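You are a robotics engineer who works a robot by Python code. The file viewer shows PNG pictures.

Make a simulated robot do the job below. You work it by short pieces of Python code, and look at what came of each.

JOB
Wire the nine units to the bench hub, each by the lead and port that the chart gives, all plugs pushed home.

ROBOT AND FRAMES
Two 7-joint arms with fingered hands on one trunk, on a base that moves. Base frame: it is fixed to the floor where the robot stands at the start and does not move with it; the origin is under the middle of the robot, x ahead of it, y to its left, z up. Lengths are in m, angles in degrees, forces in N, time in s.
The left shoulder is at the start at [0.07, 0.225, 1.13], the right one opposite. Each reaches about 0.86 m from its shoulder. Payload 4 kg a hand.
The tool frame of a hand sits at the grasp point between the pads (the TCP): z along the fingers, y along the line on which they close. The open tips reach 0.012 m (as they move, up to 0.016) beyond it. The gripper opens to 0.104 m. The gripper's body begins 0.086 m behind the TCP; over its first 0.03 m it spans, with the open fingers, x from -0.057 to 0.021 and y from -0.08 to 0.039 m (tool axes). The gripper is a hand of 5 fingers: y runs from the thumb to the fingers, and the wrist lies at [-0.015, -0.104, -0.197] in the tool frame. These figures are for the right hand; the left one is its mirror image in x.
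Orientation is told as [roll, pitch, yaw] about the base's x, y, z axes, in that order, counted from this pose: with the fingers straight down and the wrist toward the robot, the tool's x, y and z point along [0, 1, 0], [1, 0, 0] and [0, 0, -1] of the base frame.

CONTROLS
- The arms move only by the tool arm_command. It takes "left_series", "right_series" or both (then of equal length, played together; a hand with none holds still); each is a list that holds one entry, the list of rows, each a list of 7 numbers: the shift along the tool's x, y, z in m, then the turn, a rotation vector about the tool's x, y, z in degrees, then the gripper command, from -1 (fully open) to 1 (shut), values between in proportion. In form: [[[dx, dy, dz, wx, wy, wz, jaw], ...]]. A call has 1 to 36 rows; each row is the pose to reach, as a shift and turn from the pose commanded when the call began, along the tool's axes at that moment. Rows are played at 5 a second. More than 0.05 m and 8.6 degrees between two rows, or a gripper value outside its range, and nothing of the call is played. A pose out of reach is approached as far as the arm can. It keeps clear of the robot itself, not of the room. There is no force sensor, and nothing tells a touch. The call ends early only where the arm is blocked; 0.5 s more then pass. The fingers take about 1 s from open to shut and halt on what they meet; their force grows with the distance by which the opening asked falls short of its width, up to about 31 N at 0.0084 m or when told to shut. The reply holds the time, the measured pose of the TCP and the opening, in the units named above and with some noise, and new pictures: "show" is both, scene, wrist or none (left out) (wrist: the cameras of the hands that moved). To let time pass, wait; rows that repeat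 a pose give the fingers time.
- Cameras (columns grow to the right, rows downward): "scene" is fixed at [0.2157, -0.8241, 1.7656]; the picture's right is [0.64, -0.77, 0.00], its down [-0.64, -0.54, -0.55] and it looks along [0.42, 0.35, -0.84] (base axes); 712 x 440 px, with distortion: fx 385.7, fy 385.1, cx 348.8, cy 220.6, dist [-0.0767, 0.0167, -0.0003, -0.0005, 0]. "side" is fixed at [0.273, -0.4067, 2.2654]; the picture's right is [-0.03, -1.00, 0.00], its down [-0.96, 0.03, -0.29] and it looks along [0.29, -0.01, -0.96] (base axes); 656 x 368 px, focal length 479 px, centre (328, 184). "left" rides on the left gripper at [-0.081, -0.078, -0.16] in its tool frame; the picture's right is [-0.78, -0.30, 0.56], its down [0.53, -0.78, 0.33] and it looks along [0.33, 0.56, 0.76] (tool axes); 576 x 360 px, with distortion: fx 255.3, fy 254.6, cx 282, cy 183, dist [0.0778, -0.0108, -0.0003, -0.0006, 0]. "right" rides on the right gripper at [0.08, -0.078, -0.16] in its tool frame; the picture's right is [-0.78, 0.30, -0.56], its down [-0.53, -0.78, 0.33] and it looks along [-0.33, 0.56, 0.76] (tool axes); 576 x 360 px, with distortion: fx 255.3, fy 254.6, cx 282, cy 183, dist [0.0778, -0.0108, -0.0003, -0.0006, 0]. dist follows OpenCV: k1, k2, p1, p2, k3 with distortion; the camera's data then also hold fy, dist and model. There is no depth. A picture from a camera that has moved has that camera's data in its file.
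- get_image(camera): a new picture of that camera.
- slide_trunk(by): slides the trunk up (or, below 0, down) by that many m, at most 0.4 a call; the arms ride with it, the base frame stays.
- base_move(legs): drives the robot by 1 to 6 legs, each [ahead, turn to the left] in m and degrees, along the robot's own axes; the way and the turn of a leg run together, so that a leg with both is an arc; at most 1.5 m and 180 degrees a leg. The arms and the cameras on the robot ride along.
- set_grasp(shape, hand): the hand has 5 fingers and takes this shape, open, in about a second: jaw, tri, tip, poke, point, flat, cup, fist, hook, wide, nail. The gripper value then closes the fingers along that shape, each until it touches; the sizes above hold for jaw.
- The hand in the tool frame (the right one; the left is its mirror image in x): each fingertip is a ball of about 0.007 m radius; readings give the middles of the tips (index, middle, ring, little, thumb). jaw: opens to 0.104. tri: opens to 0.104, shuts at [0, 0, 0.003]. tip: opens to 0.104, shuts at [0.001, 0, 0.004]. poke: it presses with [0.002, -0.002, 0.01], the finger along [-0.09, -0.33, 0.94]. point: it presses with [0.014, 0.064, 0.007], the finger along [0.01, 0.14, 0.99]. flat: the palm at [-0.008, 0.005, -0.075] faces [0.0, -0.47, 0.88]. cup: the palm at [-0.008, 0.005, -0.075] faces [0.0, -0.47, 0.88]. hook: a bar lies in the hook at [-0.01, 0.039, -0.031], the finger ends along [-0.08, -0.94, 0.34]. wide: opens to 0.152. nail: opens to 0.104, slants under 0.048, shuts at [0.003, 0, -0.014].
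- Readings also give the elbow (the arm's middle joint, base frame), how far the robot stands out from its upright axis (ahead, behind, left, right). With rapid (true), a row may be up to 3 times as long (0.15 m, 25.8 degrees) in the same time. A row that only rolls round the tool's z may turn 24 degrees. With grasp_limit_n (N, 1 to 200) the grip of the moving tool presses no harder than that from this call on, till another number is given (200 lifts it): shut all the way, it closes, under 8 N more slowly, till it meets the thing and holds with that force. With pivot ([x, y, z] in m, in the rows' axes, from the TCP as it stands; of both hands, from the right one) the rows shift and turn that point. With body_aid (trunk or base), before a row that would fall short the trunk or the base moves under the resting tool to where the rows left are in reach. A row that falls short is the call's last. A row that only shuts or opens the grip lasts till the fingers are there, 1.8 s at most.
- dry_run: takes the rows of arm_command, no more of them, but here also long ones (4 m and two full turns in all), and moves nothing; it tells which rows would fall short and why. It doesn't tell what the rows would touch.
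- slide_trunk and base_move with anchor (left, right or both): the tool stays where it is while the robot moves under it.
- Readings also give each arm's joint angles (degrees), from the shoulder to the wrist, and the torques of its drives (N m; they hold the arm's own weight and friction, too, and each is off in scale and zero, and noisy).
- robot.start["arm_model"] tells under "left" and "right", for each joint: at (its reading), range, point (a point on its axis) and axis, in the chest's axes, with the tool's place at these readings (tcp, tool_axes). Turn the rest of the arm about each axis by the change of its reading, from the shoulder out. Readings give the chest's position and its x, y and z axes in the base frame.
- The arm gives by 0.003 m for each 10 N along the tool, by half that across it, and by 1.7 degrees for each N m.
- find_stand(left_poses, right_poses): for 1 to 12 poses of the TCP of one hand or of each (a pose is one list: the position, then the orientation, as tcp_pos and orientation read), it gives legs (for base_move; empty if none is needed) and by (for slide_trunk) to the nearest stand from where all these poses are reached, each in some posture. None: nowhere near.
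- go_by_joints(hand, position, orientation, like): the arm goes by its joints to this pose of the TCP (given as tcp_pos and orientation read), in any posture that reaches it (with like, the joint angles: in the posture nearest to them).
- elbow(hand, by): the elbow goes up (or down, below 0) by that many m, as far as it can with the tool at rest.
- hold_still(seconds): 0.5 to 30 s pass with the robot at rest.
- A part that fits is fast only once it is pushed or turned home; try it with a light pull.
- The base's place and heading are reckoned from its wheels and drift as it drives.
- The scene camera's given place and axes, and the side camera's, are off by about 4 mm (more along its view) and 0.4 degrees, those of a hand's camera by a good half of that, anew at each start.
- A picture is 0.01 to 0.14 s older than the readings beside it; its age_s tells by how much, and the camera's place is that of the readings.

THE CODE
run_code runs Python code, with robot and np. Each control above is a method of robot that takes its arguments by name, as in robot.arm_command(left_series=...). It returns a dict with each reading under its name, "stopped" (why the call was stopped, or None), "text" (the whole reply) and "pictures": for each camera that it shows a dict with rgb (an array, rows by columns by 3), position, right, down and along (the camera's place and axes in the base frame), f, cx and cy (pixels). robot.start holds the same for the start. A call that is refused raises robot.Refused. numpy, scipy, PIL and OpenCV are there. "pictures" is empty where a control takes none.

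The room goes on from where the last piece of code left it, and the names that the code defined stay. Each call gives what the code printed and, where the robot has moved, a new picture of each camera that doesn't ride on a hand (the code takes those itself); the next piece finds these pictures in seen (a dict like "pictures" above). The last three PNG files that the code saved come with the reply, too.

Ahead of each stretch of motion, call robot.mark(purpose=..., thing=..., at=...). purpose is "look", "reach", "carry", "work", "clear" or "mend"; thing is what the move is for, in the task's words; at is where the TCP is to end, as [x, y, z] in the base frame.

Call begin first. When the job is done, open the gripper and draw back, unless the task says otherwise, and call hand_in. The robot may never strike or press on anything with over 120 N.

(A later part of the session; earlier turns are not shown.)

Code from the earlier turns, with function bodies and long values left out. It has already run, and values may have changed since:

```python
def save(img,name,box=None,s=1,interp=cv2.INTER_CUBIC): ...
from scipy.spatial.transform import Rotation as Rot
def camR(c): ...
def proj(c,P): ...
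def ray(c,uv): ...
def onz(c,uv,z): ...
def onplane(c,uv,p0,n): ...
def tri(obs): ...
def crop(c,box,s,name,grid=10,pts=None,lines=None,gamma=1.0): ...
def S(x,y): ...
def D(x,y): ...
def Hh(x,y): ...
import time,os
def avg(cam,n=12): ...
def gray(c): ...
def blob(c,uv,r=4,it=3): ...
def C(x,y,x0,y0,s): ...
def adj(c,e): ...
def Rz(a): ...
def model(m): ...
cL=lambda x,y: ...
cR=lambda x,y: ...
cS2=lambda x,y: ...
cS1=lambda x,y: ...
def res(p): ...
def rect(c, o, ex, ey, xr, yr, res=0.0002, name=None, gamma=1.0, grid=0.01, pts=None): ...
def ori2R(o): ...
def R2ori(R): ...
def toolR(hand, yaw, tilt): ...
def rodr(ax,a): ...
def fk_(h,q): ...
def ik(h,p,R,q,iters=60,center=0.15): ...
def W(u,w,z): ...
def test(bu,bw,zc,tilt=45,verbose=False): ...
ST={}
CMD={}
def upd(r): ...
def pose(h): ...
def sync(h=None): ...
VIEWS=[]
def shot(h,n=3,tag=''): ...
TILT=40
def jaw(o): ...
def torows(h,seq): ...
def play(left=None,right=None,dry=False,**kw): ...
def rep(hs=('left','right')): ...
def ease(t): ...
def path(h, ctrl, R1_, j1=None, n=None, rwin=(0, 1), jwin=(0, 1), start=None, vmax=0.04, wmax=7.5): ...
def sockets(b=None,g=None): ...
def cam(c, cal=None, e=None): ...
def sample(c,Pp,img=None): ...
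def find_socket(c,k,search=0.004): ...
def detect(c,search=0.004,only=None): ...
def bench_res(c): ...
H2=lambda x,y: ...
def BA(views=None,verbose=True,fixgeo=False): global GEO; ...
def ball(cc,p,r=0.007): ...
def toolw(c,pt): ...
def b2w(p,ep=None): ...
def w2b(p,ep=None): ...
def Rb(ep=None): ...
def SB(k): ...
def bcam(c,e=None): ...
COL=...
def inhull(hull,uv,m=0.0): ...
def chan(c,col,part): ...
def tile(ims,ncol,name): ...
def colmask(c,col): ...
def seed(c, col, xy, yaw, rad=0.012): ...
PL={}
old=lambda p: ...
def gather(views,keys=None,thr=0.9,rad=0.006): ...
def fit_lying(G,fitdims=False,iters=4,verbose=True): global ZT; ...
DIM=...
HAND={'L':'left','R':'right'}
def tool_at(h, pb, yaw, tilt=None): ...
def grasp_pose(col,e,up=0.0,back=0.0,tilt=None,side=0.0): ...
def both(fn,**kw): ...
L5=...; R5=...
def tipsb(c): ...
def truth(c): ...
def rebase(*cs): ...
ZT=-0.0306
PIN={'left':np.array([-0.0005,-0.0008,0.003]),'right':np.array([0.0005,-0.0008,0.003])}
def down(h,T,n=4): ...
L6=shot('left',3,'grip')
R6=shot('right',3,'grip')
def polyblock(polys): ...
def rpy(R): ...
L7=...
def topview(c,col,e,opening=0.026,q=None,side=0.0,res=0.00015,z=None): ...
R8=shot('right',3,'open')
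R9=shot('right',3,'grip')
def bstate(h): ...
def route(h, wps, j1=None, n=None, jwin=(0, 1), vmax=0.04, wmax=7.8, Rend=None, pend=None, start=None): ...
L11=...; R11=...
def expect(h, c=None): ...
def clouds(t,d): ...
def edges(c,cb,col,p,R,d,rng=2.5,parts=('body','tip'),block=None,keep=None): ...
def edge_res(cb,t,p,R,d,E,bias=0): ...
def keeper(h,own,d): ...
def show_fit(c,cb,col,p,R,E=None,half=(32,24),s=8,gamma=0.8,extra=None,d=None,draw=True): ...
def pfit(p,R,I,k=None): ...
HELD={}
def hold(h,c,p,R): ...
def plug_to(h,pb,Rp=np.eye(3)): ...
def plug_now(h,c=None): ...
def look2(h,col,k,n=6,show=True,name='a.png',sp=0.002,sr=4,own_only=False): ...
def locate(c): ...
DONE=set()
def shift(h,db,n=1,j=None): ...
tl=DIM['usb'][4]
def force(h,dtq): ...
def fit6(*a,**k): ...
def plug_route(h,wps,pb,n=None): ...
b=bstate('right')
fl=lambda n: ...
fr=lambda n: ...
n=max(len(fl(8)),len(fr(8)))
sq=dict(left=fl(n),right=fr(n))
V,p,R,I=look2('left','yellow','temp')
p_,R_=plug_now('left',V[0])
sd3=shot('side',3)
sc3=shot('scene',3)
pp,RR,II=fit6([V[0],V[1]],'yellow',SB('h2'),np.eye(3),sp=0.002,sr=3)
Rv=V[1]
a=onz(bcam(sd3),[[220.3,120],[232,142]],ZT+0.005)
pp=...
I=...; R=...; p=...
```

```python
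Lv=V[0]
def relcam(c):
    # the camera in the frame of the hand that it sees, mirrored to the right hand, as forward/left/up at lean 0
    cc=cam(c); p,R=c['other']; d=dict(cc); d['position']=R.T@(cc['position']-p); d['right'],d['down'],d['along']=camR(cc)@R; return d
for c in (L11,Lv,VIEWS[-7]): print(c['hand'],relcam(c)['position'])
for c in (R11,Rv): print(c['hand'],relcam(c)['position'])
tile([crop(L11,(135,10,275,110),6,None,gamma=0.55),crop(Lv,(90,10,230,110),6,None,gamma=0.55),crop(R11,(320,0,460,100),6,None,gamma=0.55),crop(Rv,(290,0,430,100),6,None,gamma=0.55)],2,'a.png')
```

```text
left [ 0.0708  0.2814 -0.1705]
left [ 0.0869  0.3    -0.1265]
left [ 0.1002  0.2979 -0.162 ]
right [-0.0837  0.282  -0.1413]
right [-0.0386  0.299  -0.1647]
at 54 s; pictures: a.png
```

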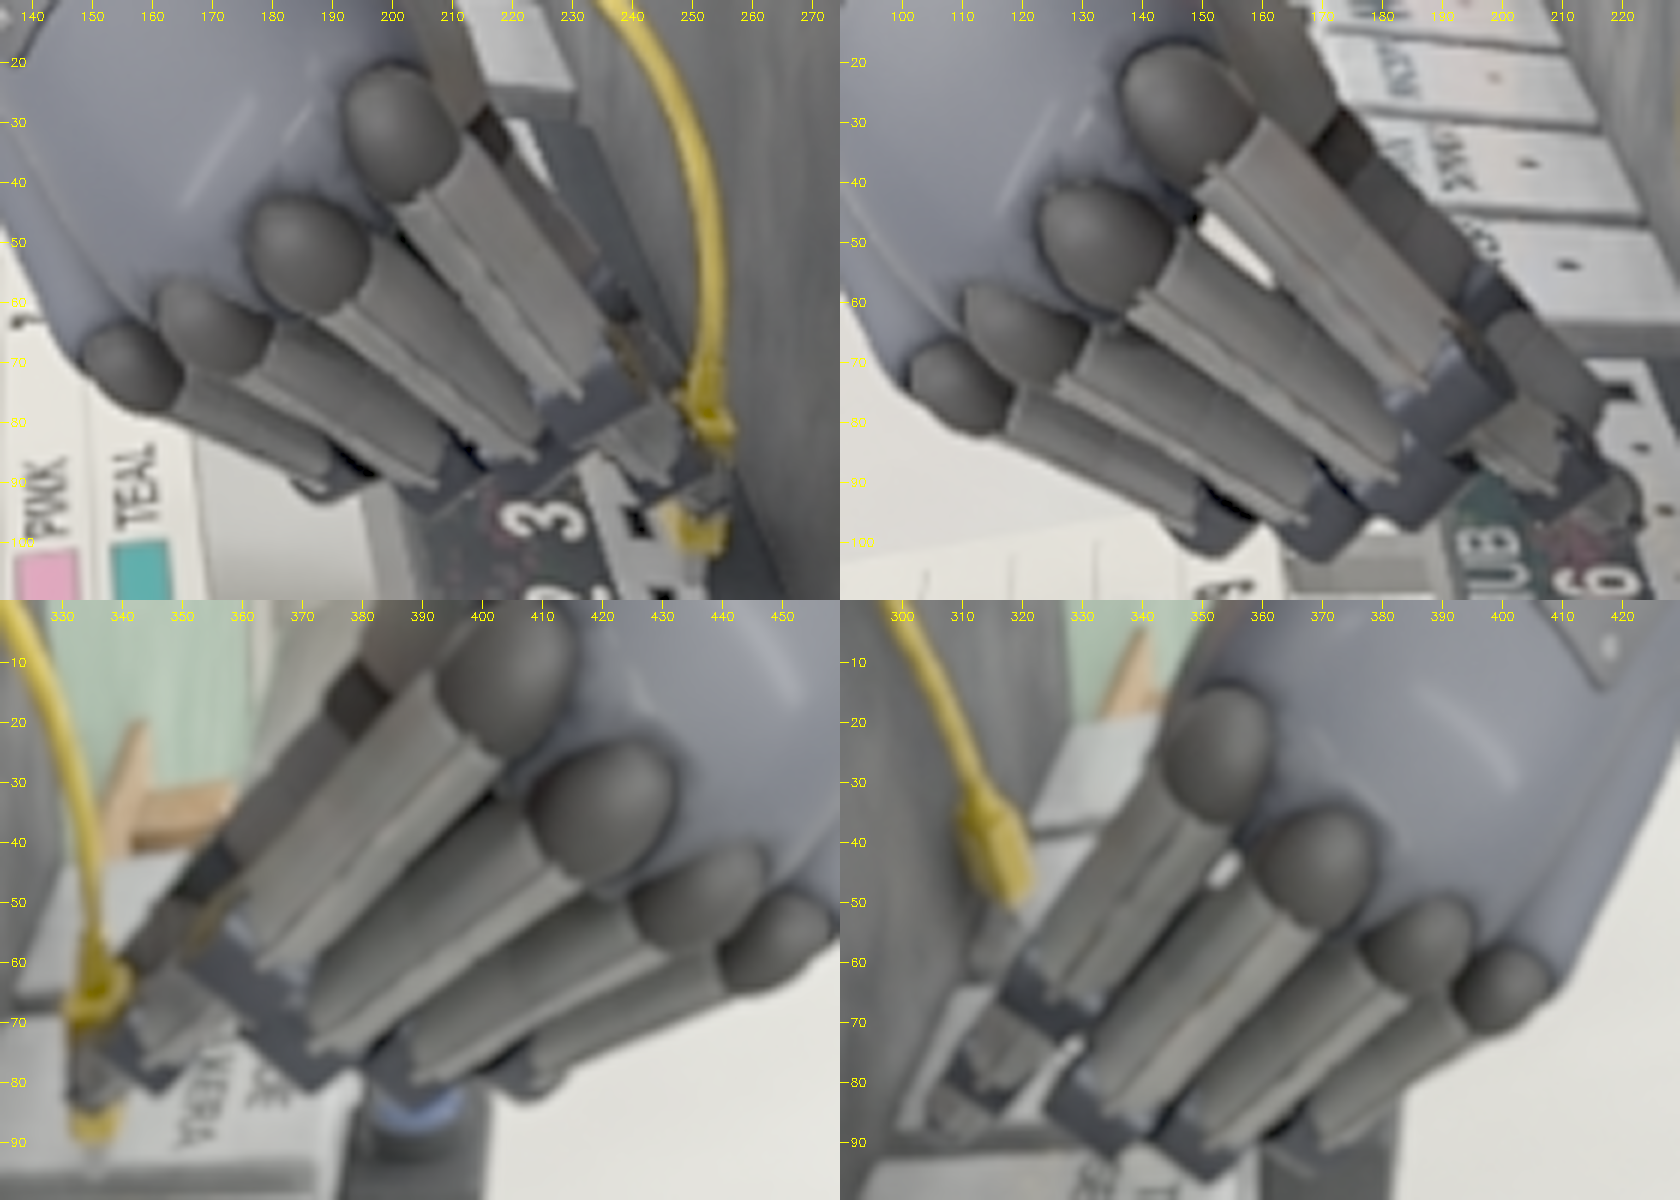

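```python
rc=relcam(L11)
KN=onplane(rc,[[222,93],[206,95.5],[188,93.5],[158,78.5],[243,94.5]],[0,0.027,0],np.array([0,1.,0]))
print(KN)
for tilt in(40,46):
    Q=(KN-PIN['right'])@toolR('right',0,tilt).T; print(tilt,np.round(Q*1000), 'toward face at 30 deg',np.round((Q[:,0]*np.cos(.52)+Q[:,1]*np.sin(.52))*1000))
PL['yellow','L']=np.array([-0.010,0.348,30.])
ZT=-0.0306; BACK=0.0175
T=grasp_pose('yellow','L',0.032,back=0.012)
Lv2=Lv; rebase(Lv,Rv); b=bstate('left'); keep=CMD['left']; CMD['left']=[T[0],T[1],1]; e=bstate('left'); CMD['left']=keep; print(e)
sq=route('left',[(-0.048,0.27,0.02,15),tuple(e)],j1=jaw(0.028),jwin=(0,0.2),n=7)
d=play(left=sq,dry=True)
robot.mark(purpose='mend',thing='yellow lead, dropped left plug',at=T[0].tolist())
play(left=sq,grasp_limit_n=14)
Lh=shot('left',4,'hov'); Rh=shot('right',4,'obs')
tile([crop(c,(0,0,576,360),1.6,None,grid=0,gamma=0.7) for c in (Lh,Rh)],1,'b.png')
```

```text
[[-0.021   0.027  -0.0253]
 [-0.0349  0.027  -0.0356]
 [-0.0455  0.027  -0.0501]
 [-0.0512  0.027  -0.0792]
 [-0.0064  0.027  -0.0071]]
40 [[ -2.  28.  36.]
 [  2.  28.  52.]
 [  1.  28.  70.]
 [-13.  28.  96.]
 [ -1.  28.  12.]] toward face at 30 deg [12. 16. 15.  2. 13.]
46 [[ -5.  28.  35.]
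 [ -3.  28.  52.]
 [ -6.  28.  70.]
 [-23.  28.  94.]
 [ -2.  28.  12.]] toward face at 30 deg [ 9. 11.  8. -6. 12.]
[-0.0355  0.3332  0.008  30.     40.    ]
DRY 7 every row is in reach
left fingertips at the last pose, as now bent (base frame): [[0.92, -0.097, 0.836], [0.895, -0.099, 0.885], [0.901, -0.093, 0.902], [0.905, -0.09, 0.914], [0.919, -0.089, 0.839]]
left t 55.5 p [ 0.9195 -0.092   0.8422] err mm [ 0.55 -0.39 -0.42] deg [-0.21  0.24  0.26] open 0.0273 idx [-0.3 20.9  4.6] thb [ -0.4 -22.1   2.3] q [69, 60, -93, 85, 62, -17, -32]
at 55 s; pictures: scene, side, b.png
```

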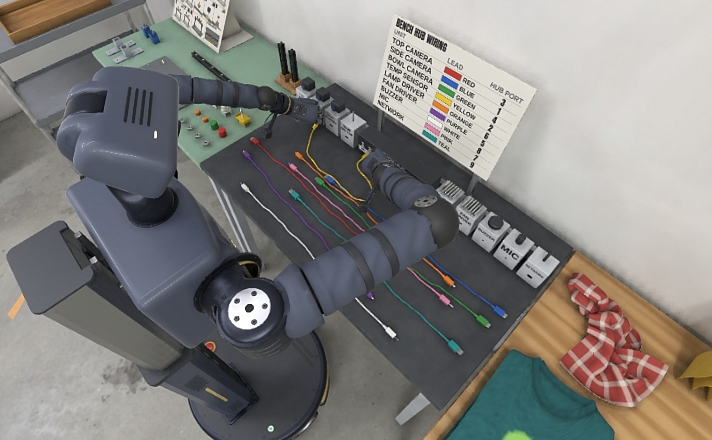

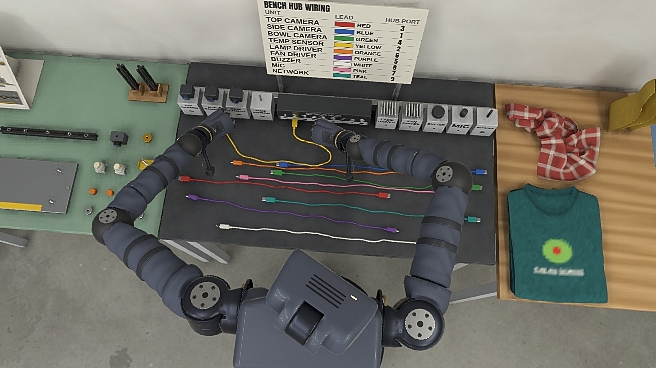

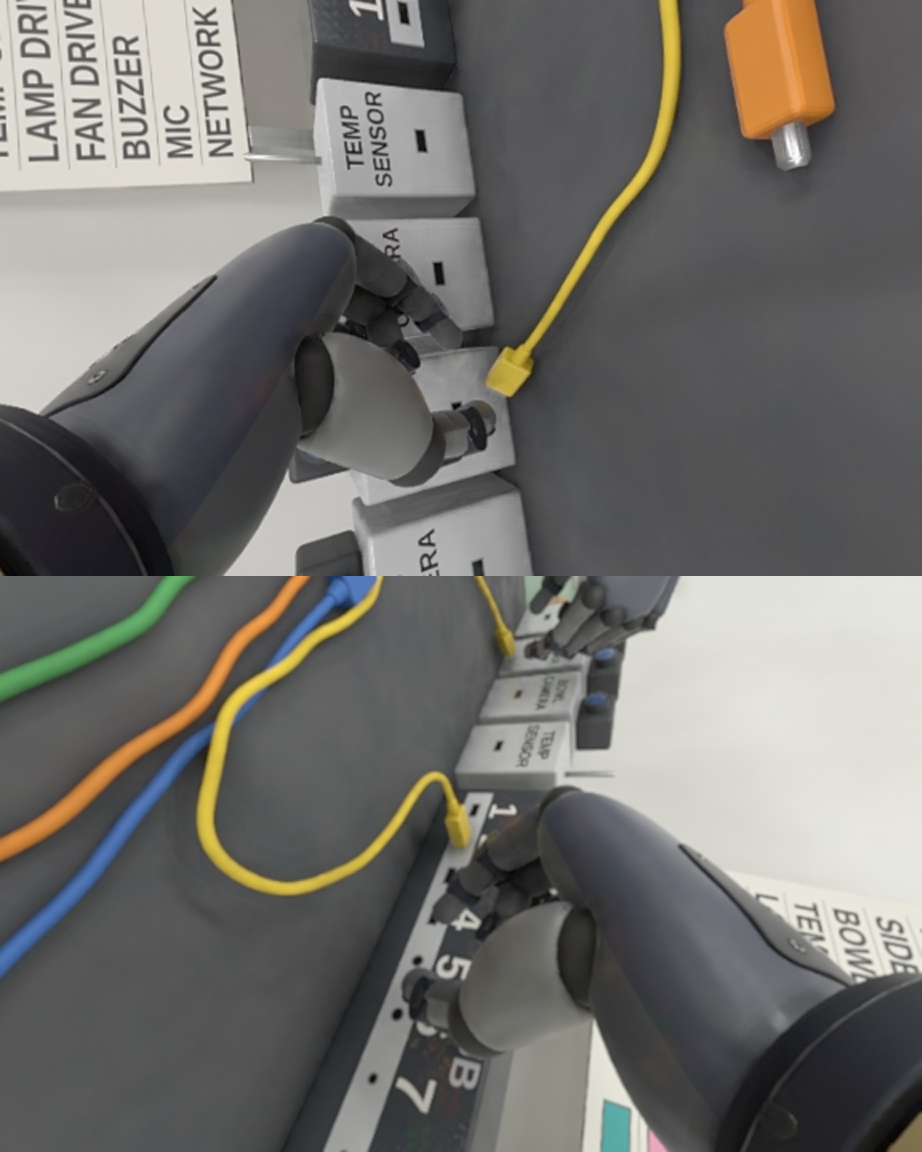

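```python
NEAR=False
for c in (Lh,Rh):
    detect(c); [c['obs'].pop(k,None) for k in DONE]; locate(c)
s_,pp,y2=seed(Lh,'yellow',[-0.010,0.348],30,0.012); print(s_,pp,y2)
p,R,I=fit6([Lh,Rh],'yellow',pp,Rz(30),sp=[0.006,0.006,0.003],sr=[4,4,12],parts=('body','cone'),soff=0.15,rng0=3.5,iters=8); pfit(p,R,I)
ims=[show_fit(c,I['cbs'][i],'yellow',p,R,I['E'][i],half=(22,24),s=9,gamma=0.7) for i,c in enumerate([Lh,Rh])]
# bench height: foot of the units
ims.append(rect(bcam(Lh),SB('temp'),[0,-1,0],[0,0,1],(-0.04,0.04),(-0.04,0.01),0.0001,gamma=0.7,grid=0.005))
tile(ims,3,'a.png')
cb=bcam(Lh); zz=np.arange(-0.036,-0.024,0.0001)
for k in('temp','bowl'):
    P_=SB(k)+np.array([[[0,y,z] for z in zz] for y in np.arange(-0.02,0.02,0.002)]); v,_=sample(cb,P_); g=np.gradient(v.mean(0)); print(k,zz[g.argmax()])
```

```text
left e [ 0.2 -0.2  0.  -0.5 -0.   1. ] {'bowl': [0.03, 0.01], 'temp': [-0.03, -0.02]}
right e [-0.7 -1.3 -0.2 -0.4  0.6 -0.9] {'top': [-0.19, -0.02], 'bowl': [0.36, 0.13], 'temp': [0.04, -0.02], 'h1': [-0.52, -0.04], 'h6': [0.01, 0.05], 'h7': [0.04, -0.01]}
0.9860198 [-0.0076  0.3442 -0.0257] 30
front [-13.05 343.67 -22.3 ] rpy [-30.8   1.8  30.3] tip [ -4.58 348.6  -22.61] +- [0.43 0.24 0.3 ] [0.9 0.7 0.4] [87, 24] 1.08
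temp -0.02979999999999982
bowl -0.029899999999999823
at 55 s; pictures: none, as the robot has not moved
```

```python
kw=dict(half=(24,24),s=10,gamma=0.7)
tile([show_fit(Lh,I['cbs'][0],'yellow',p,R,I['E'][0],**kw),show_fit(Lh,I['cbs'][0],'yellow',p,R,draw=False,**kw),show_fit(Rh,I['cbs'][1],'yellow',p,R,I['E'][1],**kw)],3,'c.png')
print(os.listdir('.'))
```

```text
['now.json', '.link', '.new', 'a.png', '.mark', 'c.png', '.shown', 'printed.txt', 'pics', 'b.png']
at 55 s; pictures: c.png
```

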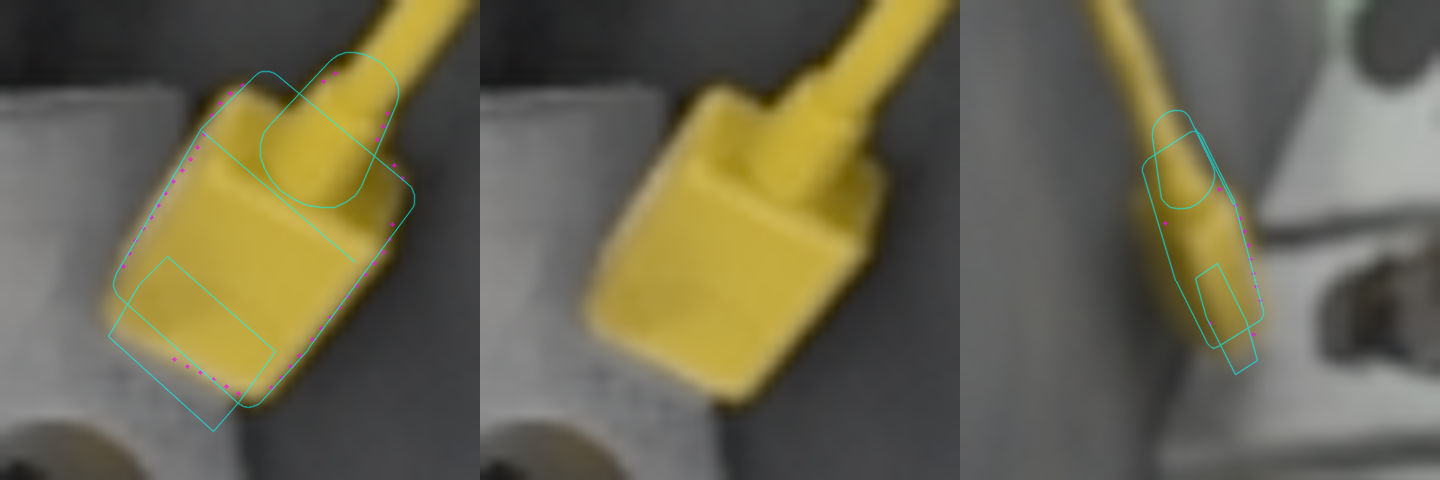

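```python
Rx=lambda a:Rot.from_euler('x',a,degrees=True).as_matrix()
p,R,I=fit6([Lh,Rh],'yellow',[-0.011,0.346,ZT+0.008],Rz(25)@Rx(90),sp=[0.006,0.003,0.006],sr=[8,12,4],parts=('body','cone'),soff=0.15,rng0=4,iters=9); pfit(p,R,I); print(R)
tile([show_fit(Lh,I['cbs'][0],'yellow',p,R,I['E'][0],**kw),show_fit(Rh,I['cbs'][1],'yellow',p,R,I['E'][1],**kw)],2,'d.png')
```

```text
front [ -9.94 344.39 -22.93] rpy [132.8   0.9  29.8] tip [ -1.43 349.25 -23.08] +- [0.32 0.18 0.22] [0.8 0.4 0.3] [100, 39] 0.74
[[ 0.8681  0.3471  0.355 ]
 [ 0.4962 -0.5843 -0.6422]
 [-0.0155  0.7336 -0.6794]]
at 55 s; pictures: d.png
```

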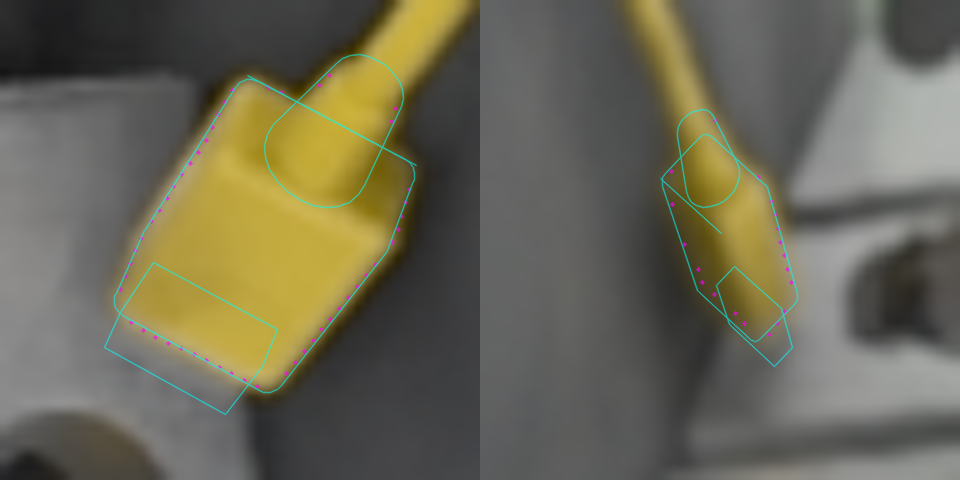

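```python
ZT=-0.030
rebase(Lh); o=np.array([p[0],p[1],ZT]); Q=Rz(30); ioff=0.021
def ip(x,lat,hh): return tuple(o+Q@np.array([x,lat+ioff,hh]))+(30,)
wps=[ip(-0.017,0.010,0.024),ip(-0.018,0.004,0.0178),ip(-0.024,-0.002,0.0165),ip(-0.034,-0.003,0.0165),ip(-0.035,-0.006,0.027),ip(-0.038,-0.022,0.034)]
sq=route('left',wps,vmax=0.007)
print(len(sq))
robot.mark(purpose='mend',thing='yellow lead, dropped left plug',at=sq[-1][0].tolist())
play(left=sq)
Lh=shot('left',4,'hov'); Rh=shot('right',4,'obs')
for c in (Lh,Rh):
    detect(c); [c['obs'].pop(k,None) for k in DONE]; locate(c)
tile([crop(Lh,(240,150,400,290),5,None,gamma=0.7),crop(Rh,(270,0,370,80),8,None,gamma=0.7)],2,'b.png')
```

```text
17
left t 59.2 p [ 0.9106 -0.0984  0.8389] err mm [-0.56  1.06  0.28] deg [ 0.3  -0.2  -0.15] open 0.0274 idx [-0.3 20.9  4.6] thb [ -0.4 -22.1   2.3] q [65, 61, -88, 87, 56, -18, -28]
left e [-0.5 -0.3 -1.3  1.   1.2  0.1] {'temp': [0.05, 0.12], 'h1': [-0.04, -0.07]}
right e [-0.8 -1.3 -0.1 -0.5  0.6 -1. ] {'bowl': [-0.01, 0.07], 'temp': [0.16, -0.04], 'h1': [-0.39, -0.02], 'h6': [0.02, 0.05], 'h7': [0.03, -0.01]}
at 59 s; pictures: scene, side, b.png
```

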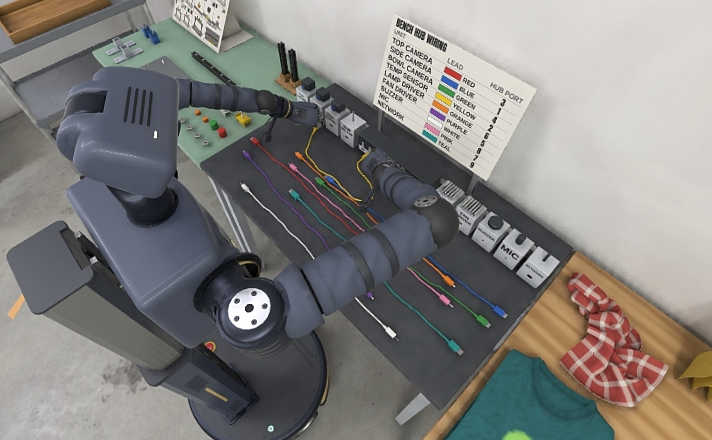

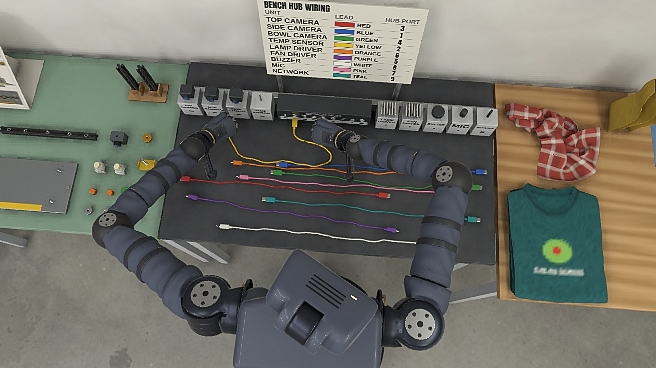

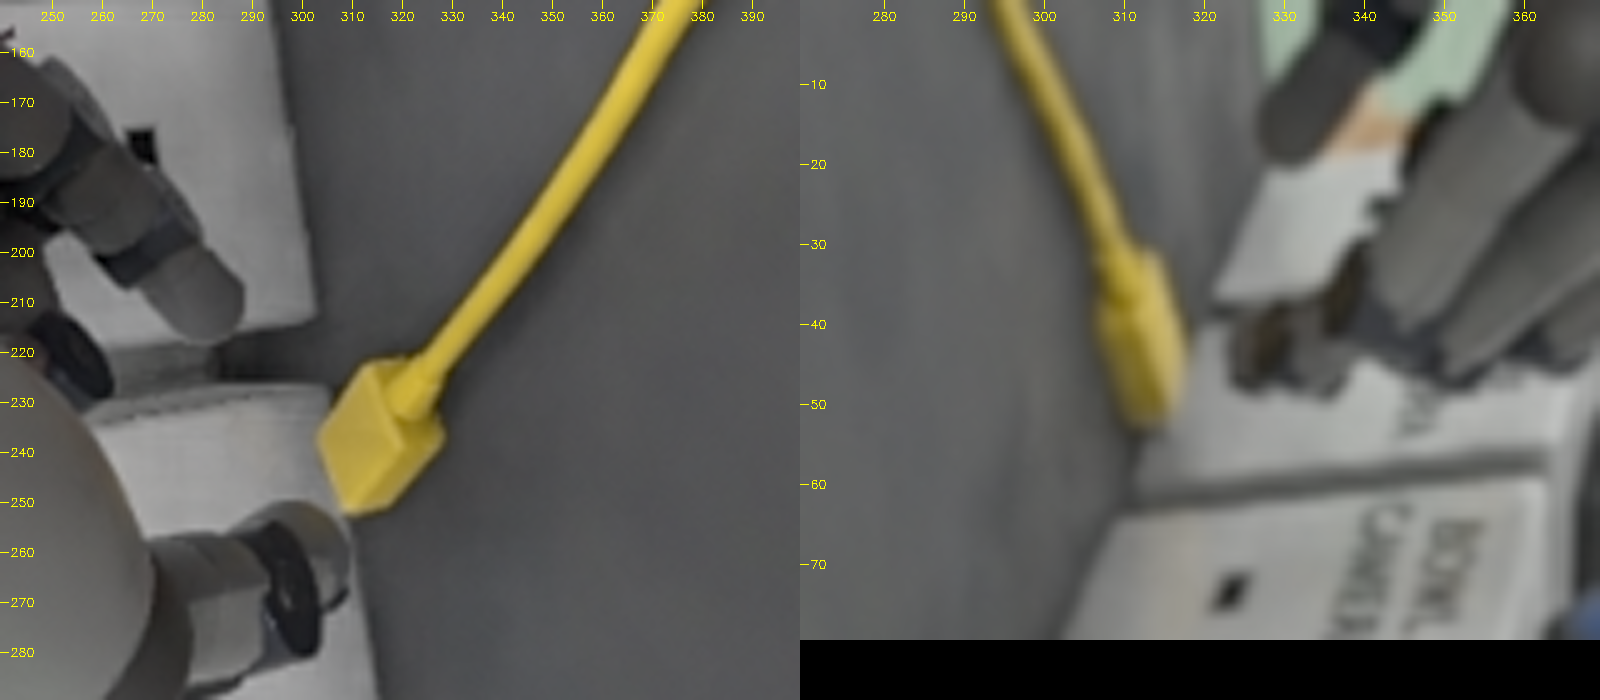

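```python
def fit_flat(views,col,xy,yaw,rad=0.012,show=None,blocks=None,sz=0.0005,srp=1.5):
    s_,pp,y2=seed(views[0],col,xy,yaw,rad)
    p,R,I=fit6(views,col,pp,Rz(y2),sp=[0.006,0.006,sz],sr=[srp,srp,10],soff=0.2,rng0=3.5,iters=7,blocks=blocks); print(col,round(float(s_),2),end=' '); pfit(p,R,I)
    im=[show_fit(c,I['cbs'][i],col,p,R,I['E'][i],half=(24,24),s=7,gamma=0.7) for i,c in enumerate(views)]
    return np.array([p[0],p[1],rpy(R)[2]]),im
PL['yellow','L'],im=fit_flat([Lh,Rh],'yellow',[-0.014,0.338],30)
def grasp_pose(col,e,up=0.0,back=0.0,tilt=None,side=0.0,hand=None):
    q=PL[col,e]; pb=np.array([q[0],q[1],ZT+GZ+up])-Rz(q[2])@np.array([BACK+back,-side,0]); return tool_at(hand or HAND[e],pb,q[2],tilt)
GZ=0.0053; BACK=0.0175; rebase(Lh)
T=grasp_pose('yellow','L')
sq=path('left',[T[0]+[0,0,0.014],T[0]],T[1],n=4,rwin=(0,0.6))
tq=np.array(ST['left_joint torques'])
robot.mark(purpose='mend',thing='yellow lead, dropped left plug',at=T[0].tolist())
play(left=sq+[(T[0],T[1],1.0)]*2,grasp_limit_n=14); print(np.array(ST['left_joint torques'])-tq,ST['chest axes'][2])
Lg=shot('left',4,'grip'); Rg=shot('right',4,'obs')
for c in (Lg,Rg):
    detect(c); [c['obs'].pop(k,None) for k in DONE]; locate(c)
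print(np.round(np.array(tipsb(Lg))*1000,1))
tile(im+[crop(Lg,(262,200,322,270),7,None,gamma=0.6),crop(Rg,(285,10,345,70),8,None,gamma=0.6)],4,'b.png')
```

```text
yellow 0.98 front [-10.71 339.69 -26.63] rpy [ 0.2  0.3 28.6] tip [ -2.11 344.38 -26.68] +- [0.33 0.23 0.22] [0.7 0.3 0.3] [94, 49] 0.41
left t 62.1 p [ 0.9288 -0.0959  0.8115] err mm [ 0.71 -1.27  1.58] deg [-0.11  0.28  0.06] open 0.0135 idx [ 0.5 14.2  3.6] thb [ -0.1 -12.4   2.6] q [67, 57, -95, 79, 70, -12, -40]
[ 0.17 -1.54 -0.54 -1.14  0.1   0.02  0.03] [0.0002, 0.0001, 1.0]
left e [ 0.2  0.6 -1.   2.5  0.3  0.8] {'temp': [-0.02, 0.03]}
right e [-0.9 -1.3 -0.1 -0.6  0.6 -2.1] {'bowl': [0.25, 0.01], 'temp': [-0.07, 0.02], 'h1': [-0.53, 0.03], 'h6': [0.03, 0.04], 'h7': [0.03, -0.01]}
[[-16.9 318.2 -23.9]
 [-30.6 341.  -23.5]]
at 62 s; pictures: scene, side, b.png
```

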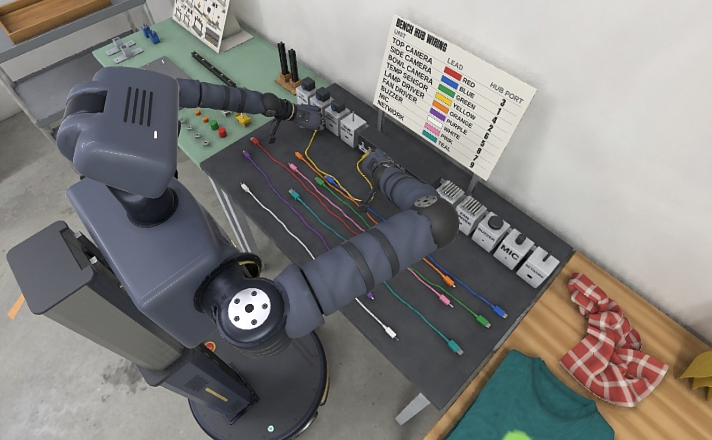

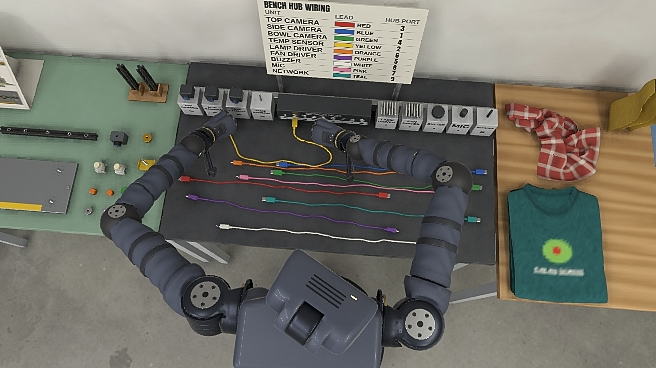

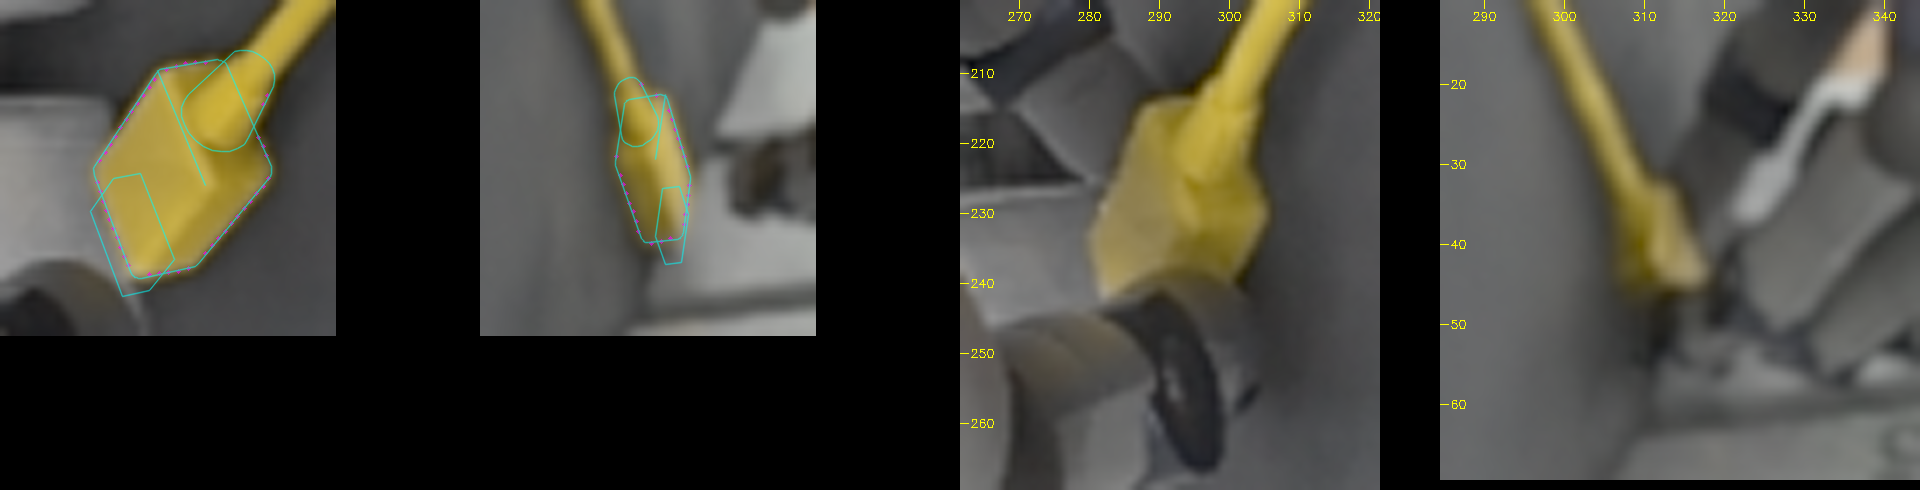

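```python
ZT=-0.031; GZ=0.0058
sq=route('left',[(-0.032,0.328,-0.005,30),(-0.05,0.37,0.02,50),(-0.055,0.47,0.03,65)])
d=play(left=sq,dry=True)
robot.mark(purpose='carry',thing='yellow lead to the TEMP SENSOR',at=b2w(SB('temp')-[0.033,0,0]).tolist())
play(left=sq)
def table(name='t.png',cams=('side',),xr=(-0.56,0.52),yr=(-0.43,0.01),res=0.0007):
    ims=[]
    for k in cams:
        c=shot(k,2); VIEWS.pop(); ims.append(rect(bcam(c),[0,0,ZT+0.003],[0,1,0] if False else [0,-1,0],[1,0,0],(-xr[1],-xr[0]),yr,res,gamma=0.8,grid=0.05))
    tile(ims,1,name); return c
table();
```

```text
DRY 8 every row is in reach
left fingertips at the last pose, as now bent (base frame): [[0.931, 0.04, 0.862], [0.899, 0.023, 0.912], [0.9, 0.031, 0.928], [0.903, 0.037, 0.94], [0.908, 0.054, 0.863]]
left t 64.1 p [0.9176 0.0447 0.8655] err mm [ 0.67 -1.4   0.88] deg [0.07 0.31 0.36] open 0.0144 idx [ 0.5 14.2  3.6] thb [  0.2 -12.3   2.6] q [56, 65, -72, 85, 31, -39, 8]
at 64 s; pictures: scene, side, t.png
```

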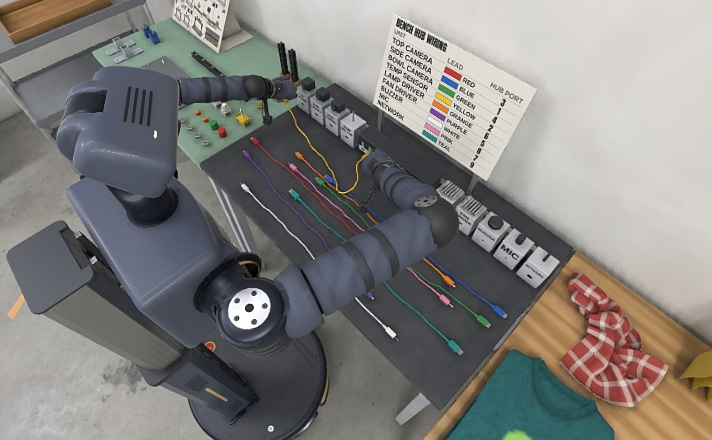

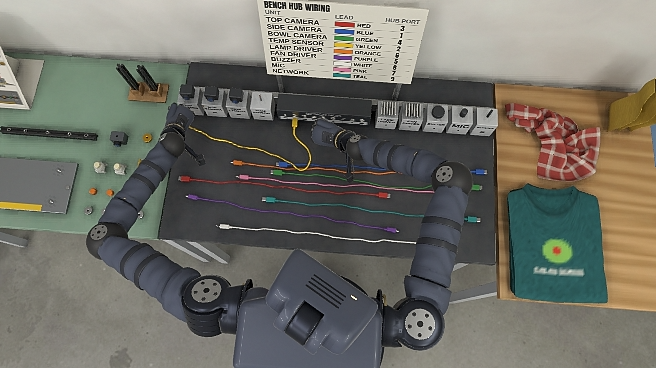

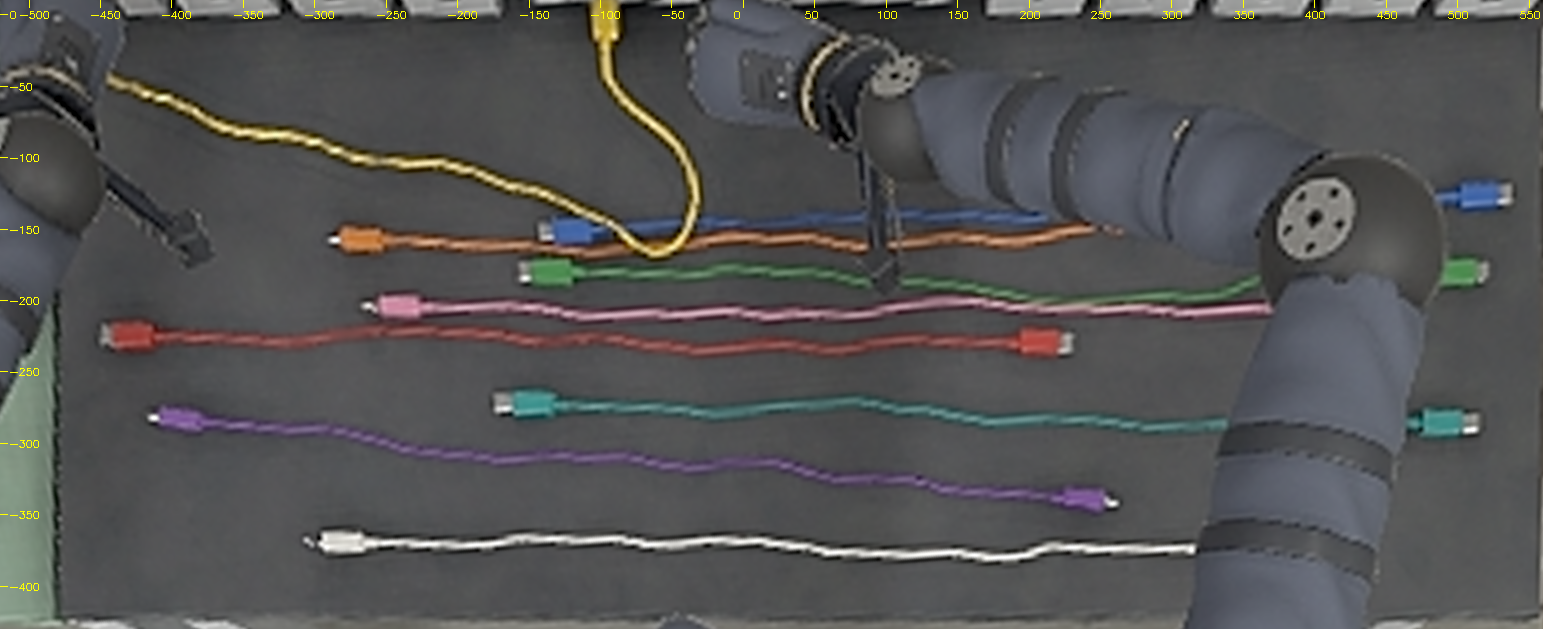

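```python
print(onz(bcam(sd3),[[130,100],[166,100],[166,85],[130,85]],ZT+0.01))
sq=route('left',[(-0.06,0.49,0.10,62),(-0.06,0.50,0.175,60)])
d=play(left=sq,dry=True)
play(left=sq)
table(xr=(-0.2,0.55),yr=(-0.26,0.01));
```

```text
[[ 0.032   0.6541 -0.021 ]
 [ 0.0415  0.5336 -0.021 ]
 [ 0.097   0.5434 -0.021 ]
 [ 0.0874  0.6652 -0.021 ]]
DRY 5 every row is in reach
left fingertips at the last pose, as now bent (base frame): [[0.929, 0.07, 1.007], [0.895, 0.053, 1.06], [0.899, 0.06, 1.077], [0.902, 0.066, 1.088], [0.908, 0.085, 1.008]]
left t 65.7 p [0.9152 0.075  1.0099] err mm [-0.2  -1.5   0.28] deg [-0.06 -0.08  0.16] open 0.0138 idx [ 0.5 14.2  3.6] thb [  1.3 -13.    2.9] q [70, 74, -68, 90, 57, -46, -18]
at 67 s; pictures: scene, side, t.png
```

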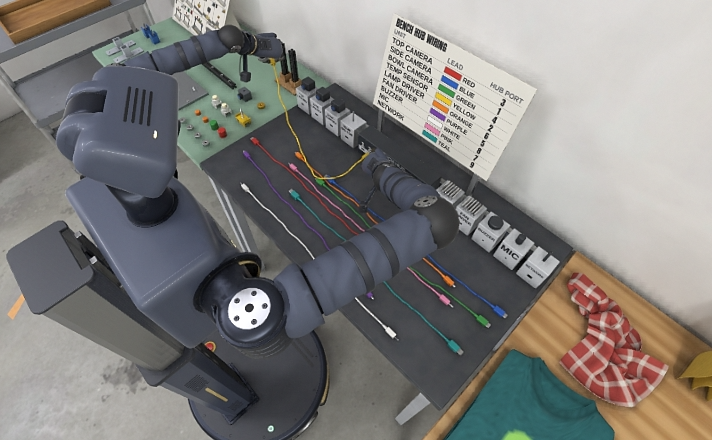

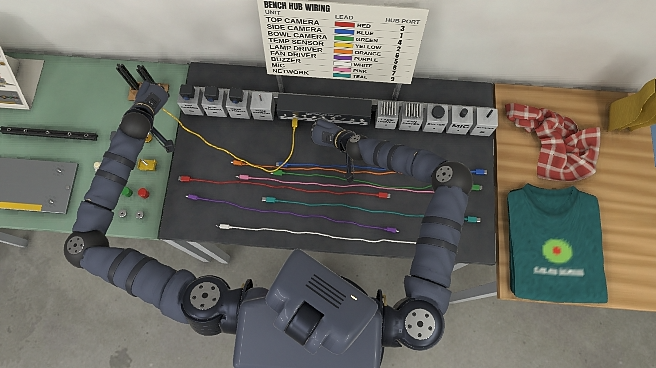

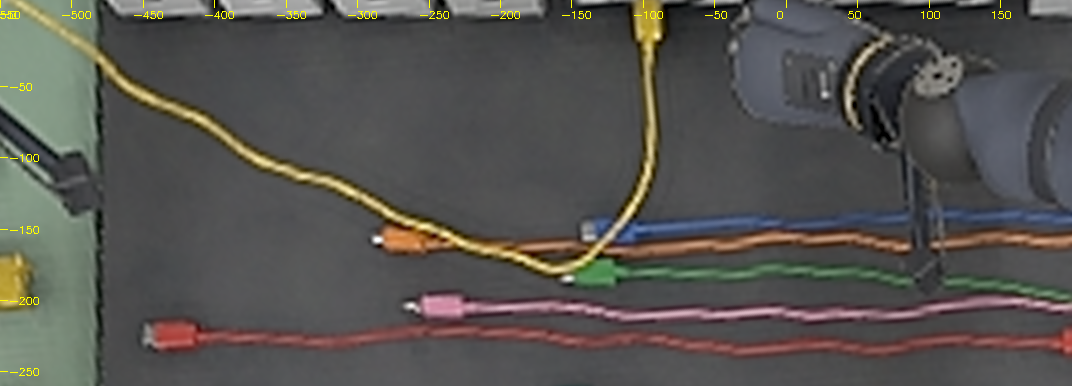

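```python
sq=route('left',[(-0.068,0.58,0.15,70),(-0.075,0.635,0.09,78)])
d=play(left=sq,dry=True)
if 'short' not in d['text']:
    play(left=sq)
    table(xr=(-0.2,0.65),yr=(-0.26,0.01));
```

```text
DRY 5 every row is in reach
left fingertips at the last pose, as now bent (base frame): [[0.932, 0.21, 0.922], [0.905, 0.183, 0.975], [0.907, 0.191, 0.992], [0.907, 0.198, 1.003], [0.906, 0.218, 0.923]]
left t 68.3 p [0.9186 0.2118 0.9264] err mm [ 1.44 -0.52  1.78] deg [-0.29 -0.22  0.05] open 0.0145 idx [-0.8 14.   3.3] thb [ -0.1 -13.1   2.8] q [62, 70, -70, 68, 50, -36, -10]
at 69 s; pictures: scene, side, t.png
```

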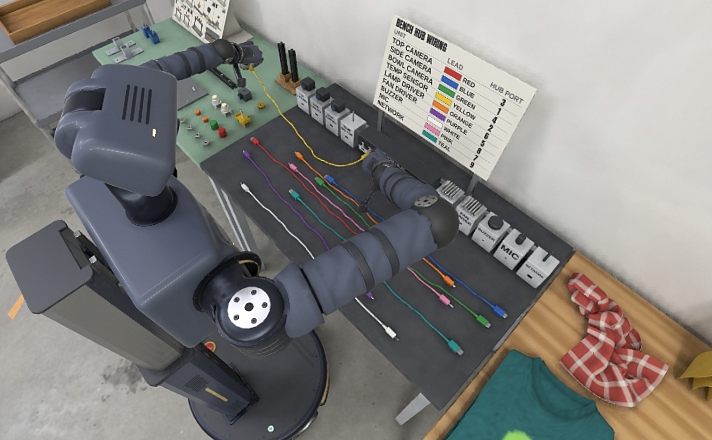

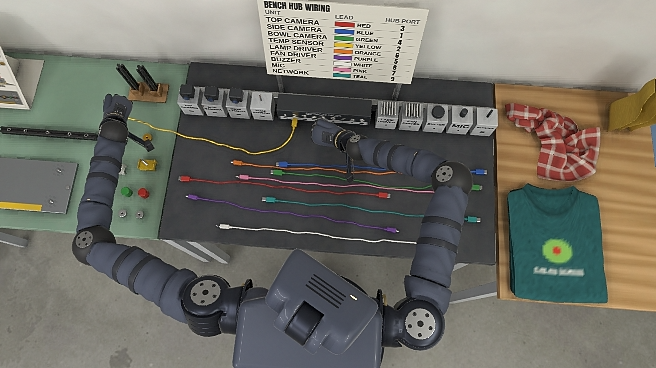

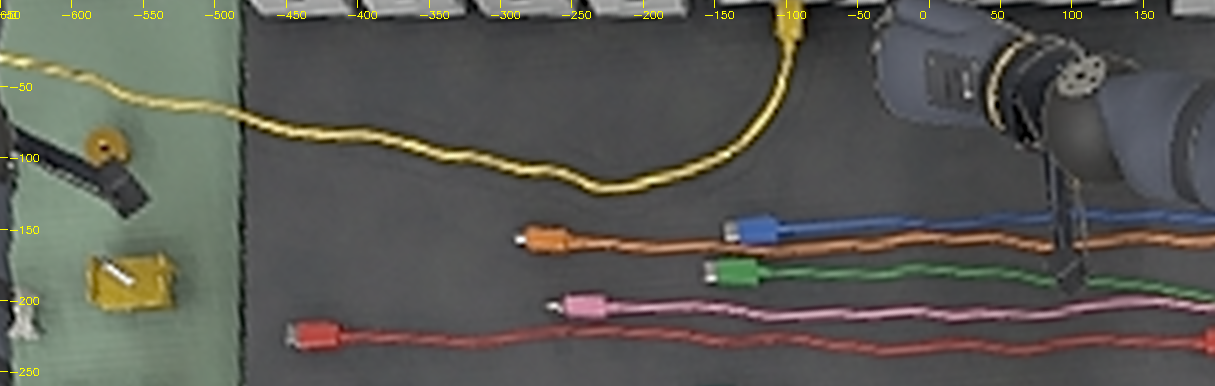

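```python
def nominal(h,col):
    Q=toolR(h,0,TILT).T; HELD[h]=(PIN[h]+Q@np.array([BACK,0,-(0.0078-DIM[COL[col]][2]/2)]),Q)
nominal('left','yellow')
sq=plug_route('left',[(-0.06,0.53,0.13,30),(-0.04,0.42,0.12,-15),(-0.036,0.31,0.08,-28),(-0.042,0.235,0.025,-15)],SB('temp')-[tl+0.006,0,0])
d=play(left=sq,dry=True)
if 'short' not in d['text']:
    play(left=sq)
    NEAR=True
    V,p,R,I=look2('left','yellow','temp',sp=0.003,sr=6)
    p_,R_=plug_now('left',V[0]); print('   by hand pose',np.round((p_-SB('temp'))*1000,2),rpy(R_))
    table(xr=(-0.2,0.65),yr=(-0.26,0.01));
```

```text
DRY 25 every row is in reach
left fingertips at the last pose, as now bent (base frame): [[0.907, -0.237, 0.835], [0.875, -0.217, 0.889], [0.883, -0.216, 0.905], [0.89, -0.216, 0.917], [0.909, -0.211, 0.836]]
left t 74.2 p [ 0.906  -0.2242  0.8387] err mm [ 0.94 -1.83  1.3 ] deg [ 0.05  0.4  -0.14] open 0.0124 idx [-0.3 12.6  4.5] thb [ -0.1 -13.1   2.8] q [57, 49, -73, 79, 104, -32, -96]
left e [-0.6 -0.1 -1.4  1.3  1.   0.6] {'h4': [0.15, 0.11], 'h5': [-0.04, 0.01], 'h6': [0.07, 0.01], 'h8': [-0.05, 0.07], 'lamp': [-0.43, -0.01], 'fan': [0.14, -0.2]}
right e [-0.9 -1.4 -0.1  0.7  0.4  1.2] {'h1': [-0.11, -0.0], 'h6': [0.02, 0.03], 'h7': [0.03, -0.01]}
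front [-15.17  -2.12   0.4 ] rpy [ 0.8 -3.   1.9] tip [-5.39 -1.8   0.93] +- [0.24 0.35 0.3 ] [1.3 0.4 0.6] [48, 33] 0.53
   by hand pose [-15.24  -1.94  -0.28] [ 0.1  0.5 -0.1]
at 74 s; pictures: scene, side, a.png, t.png
```

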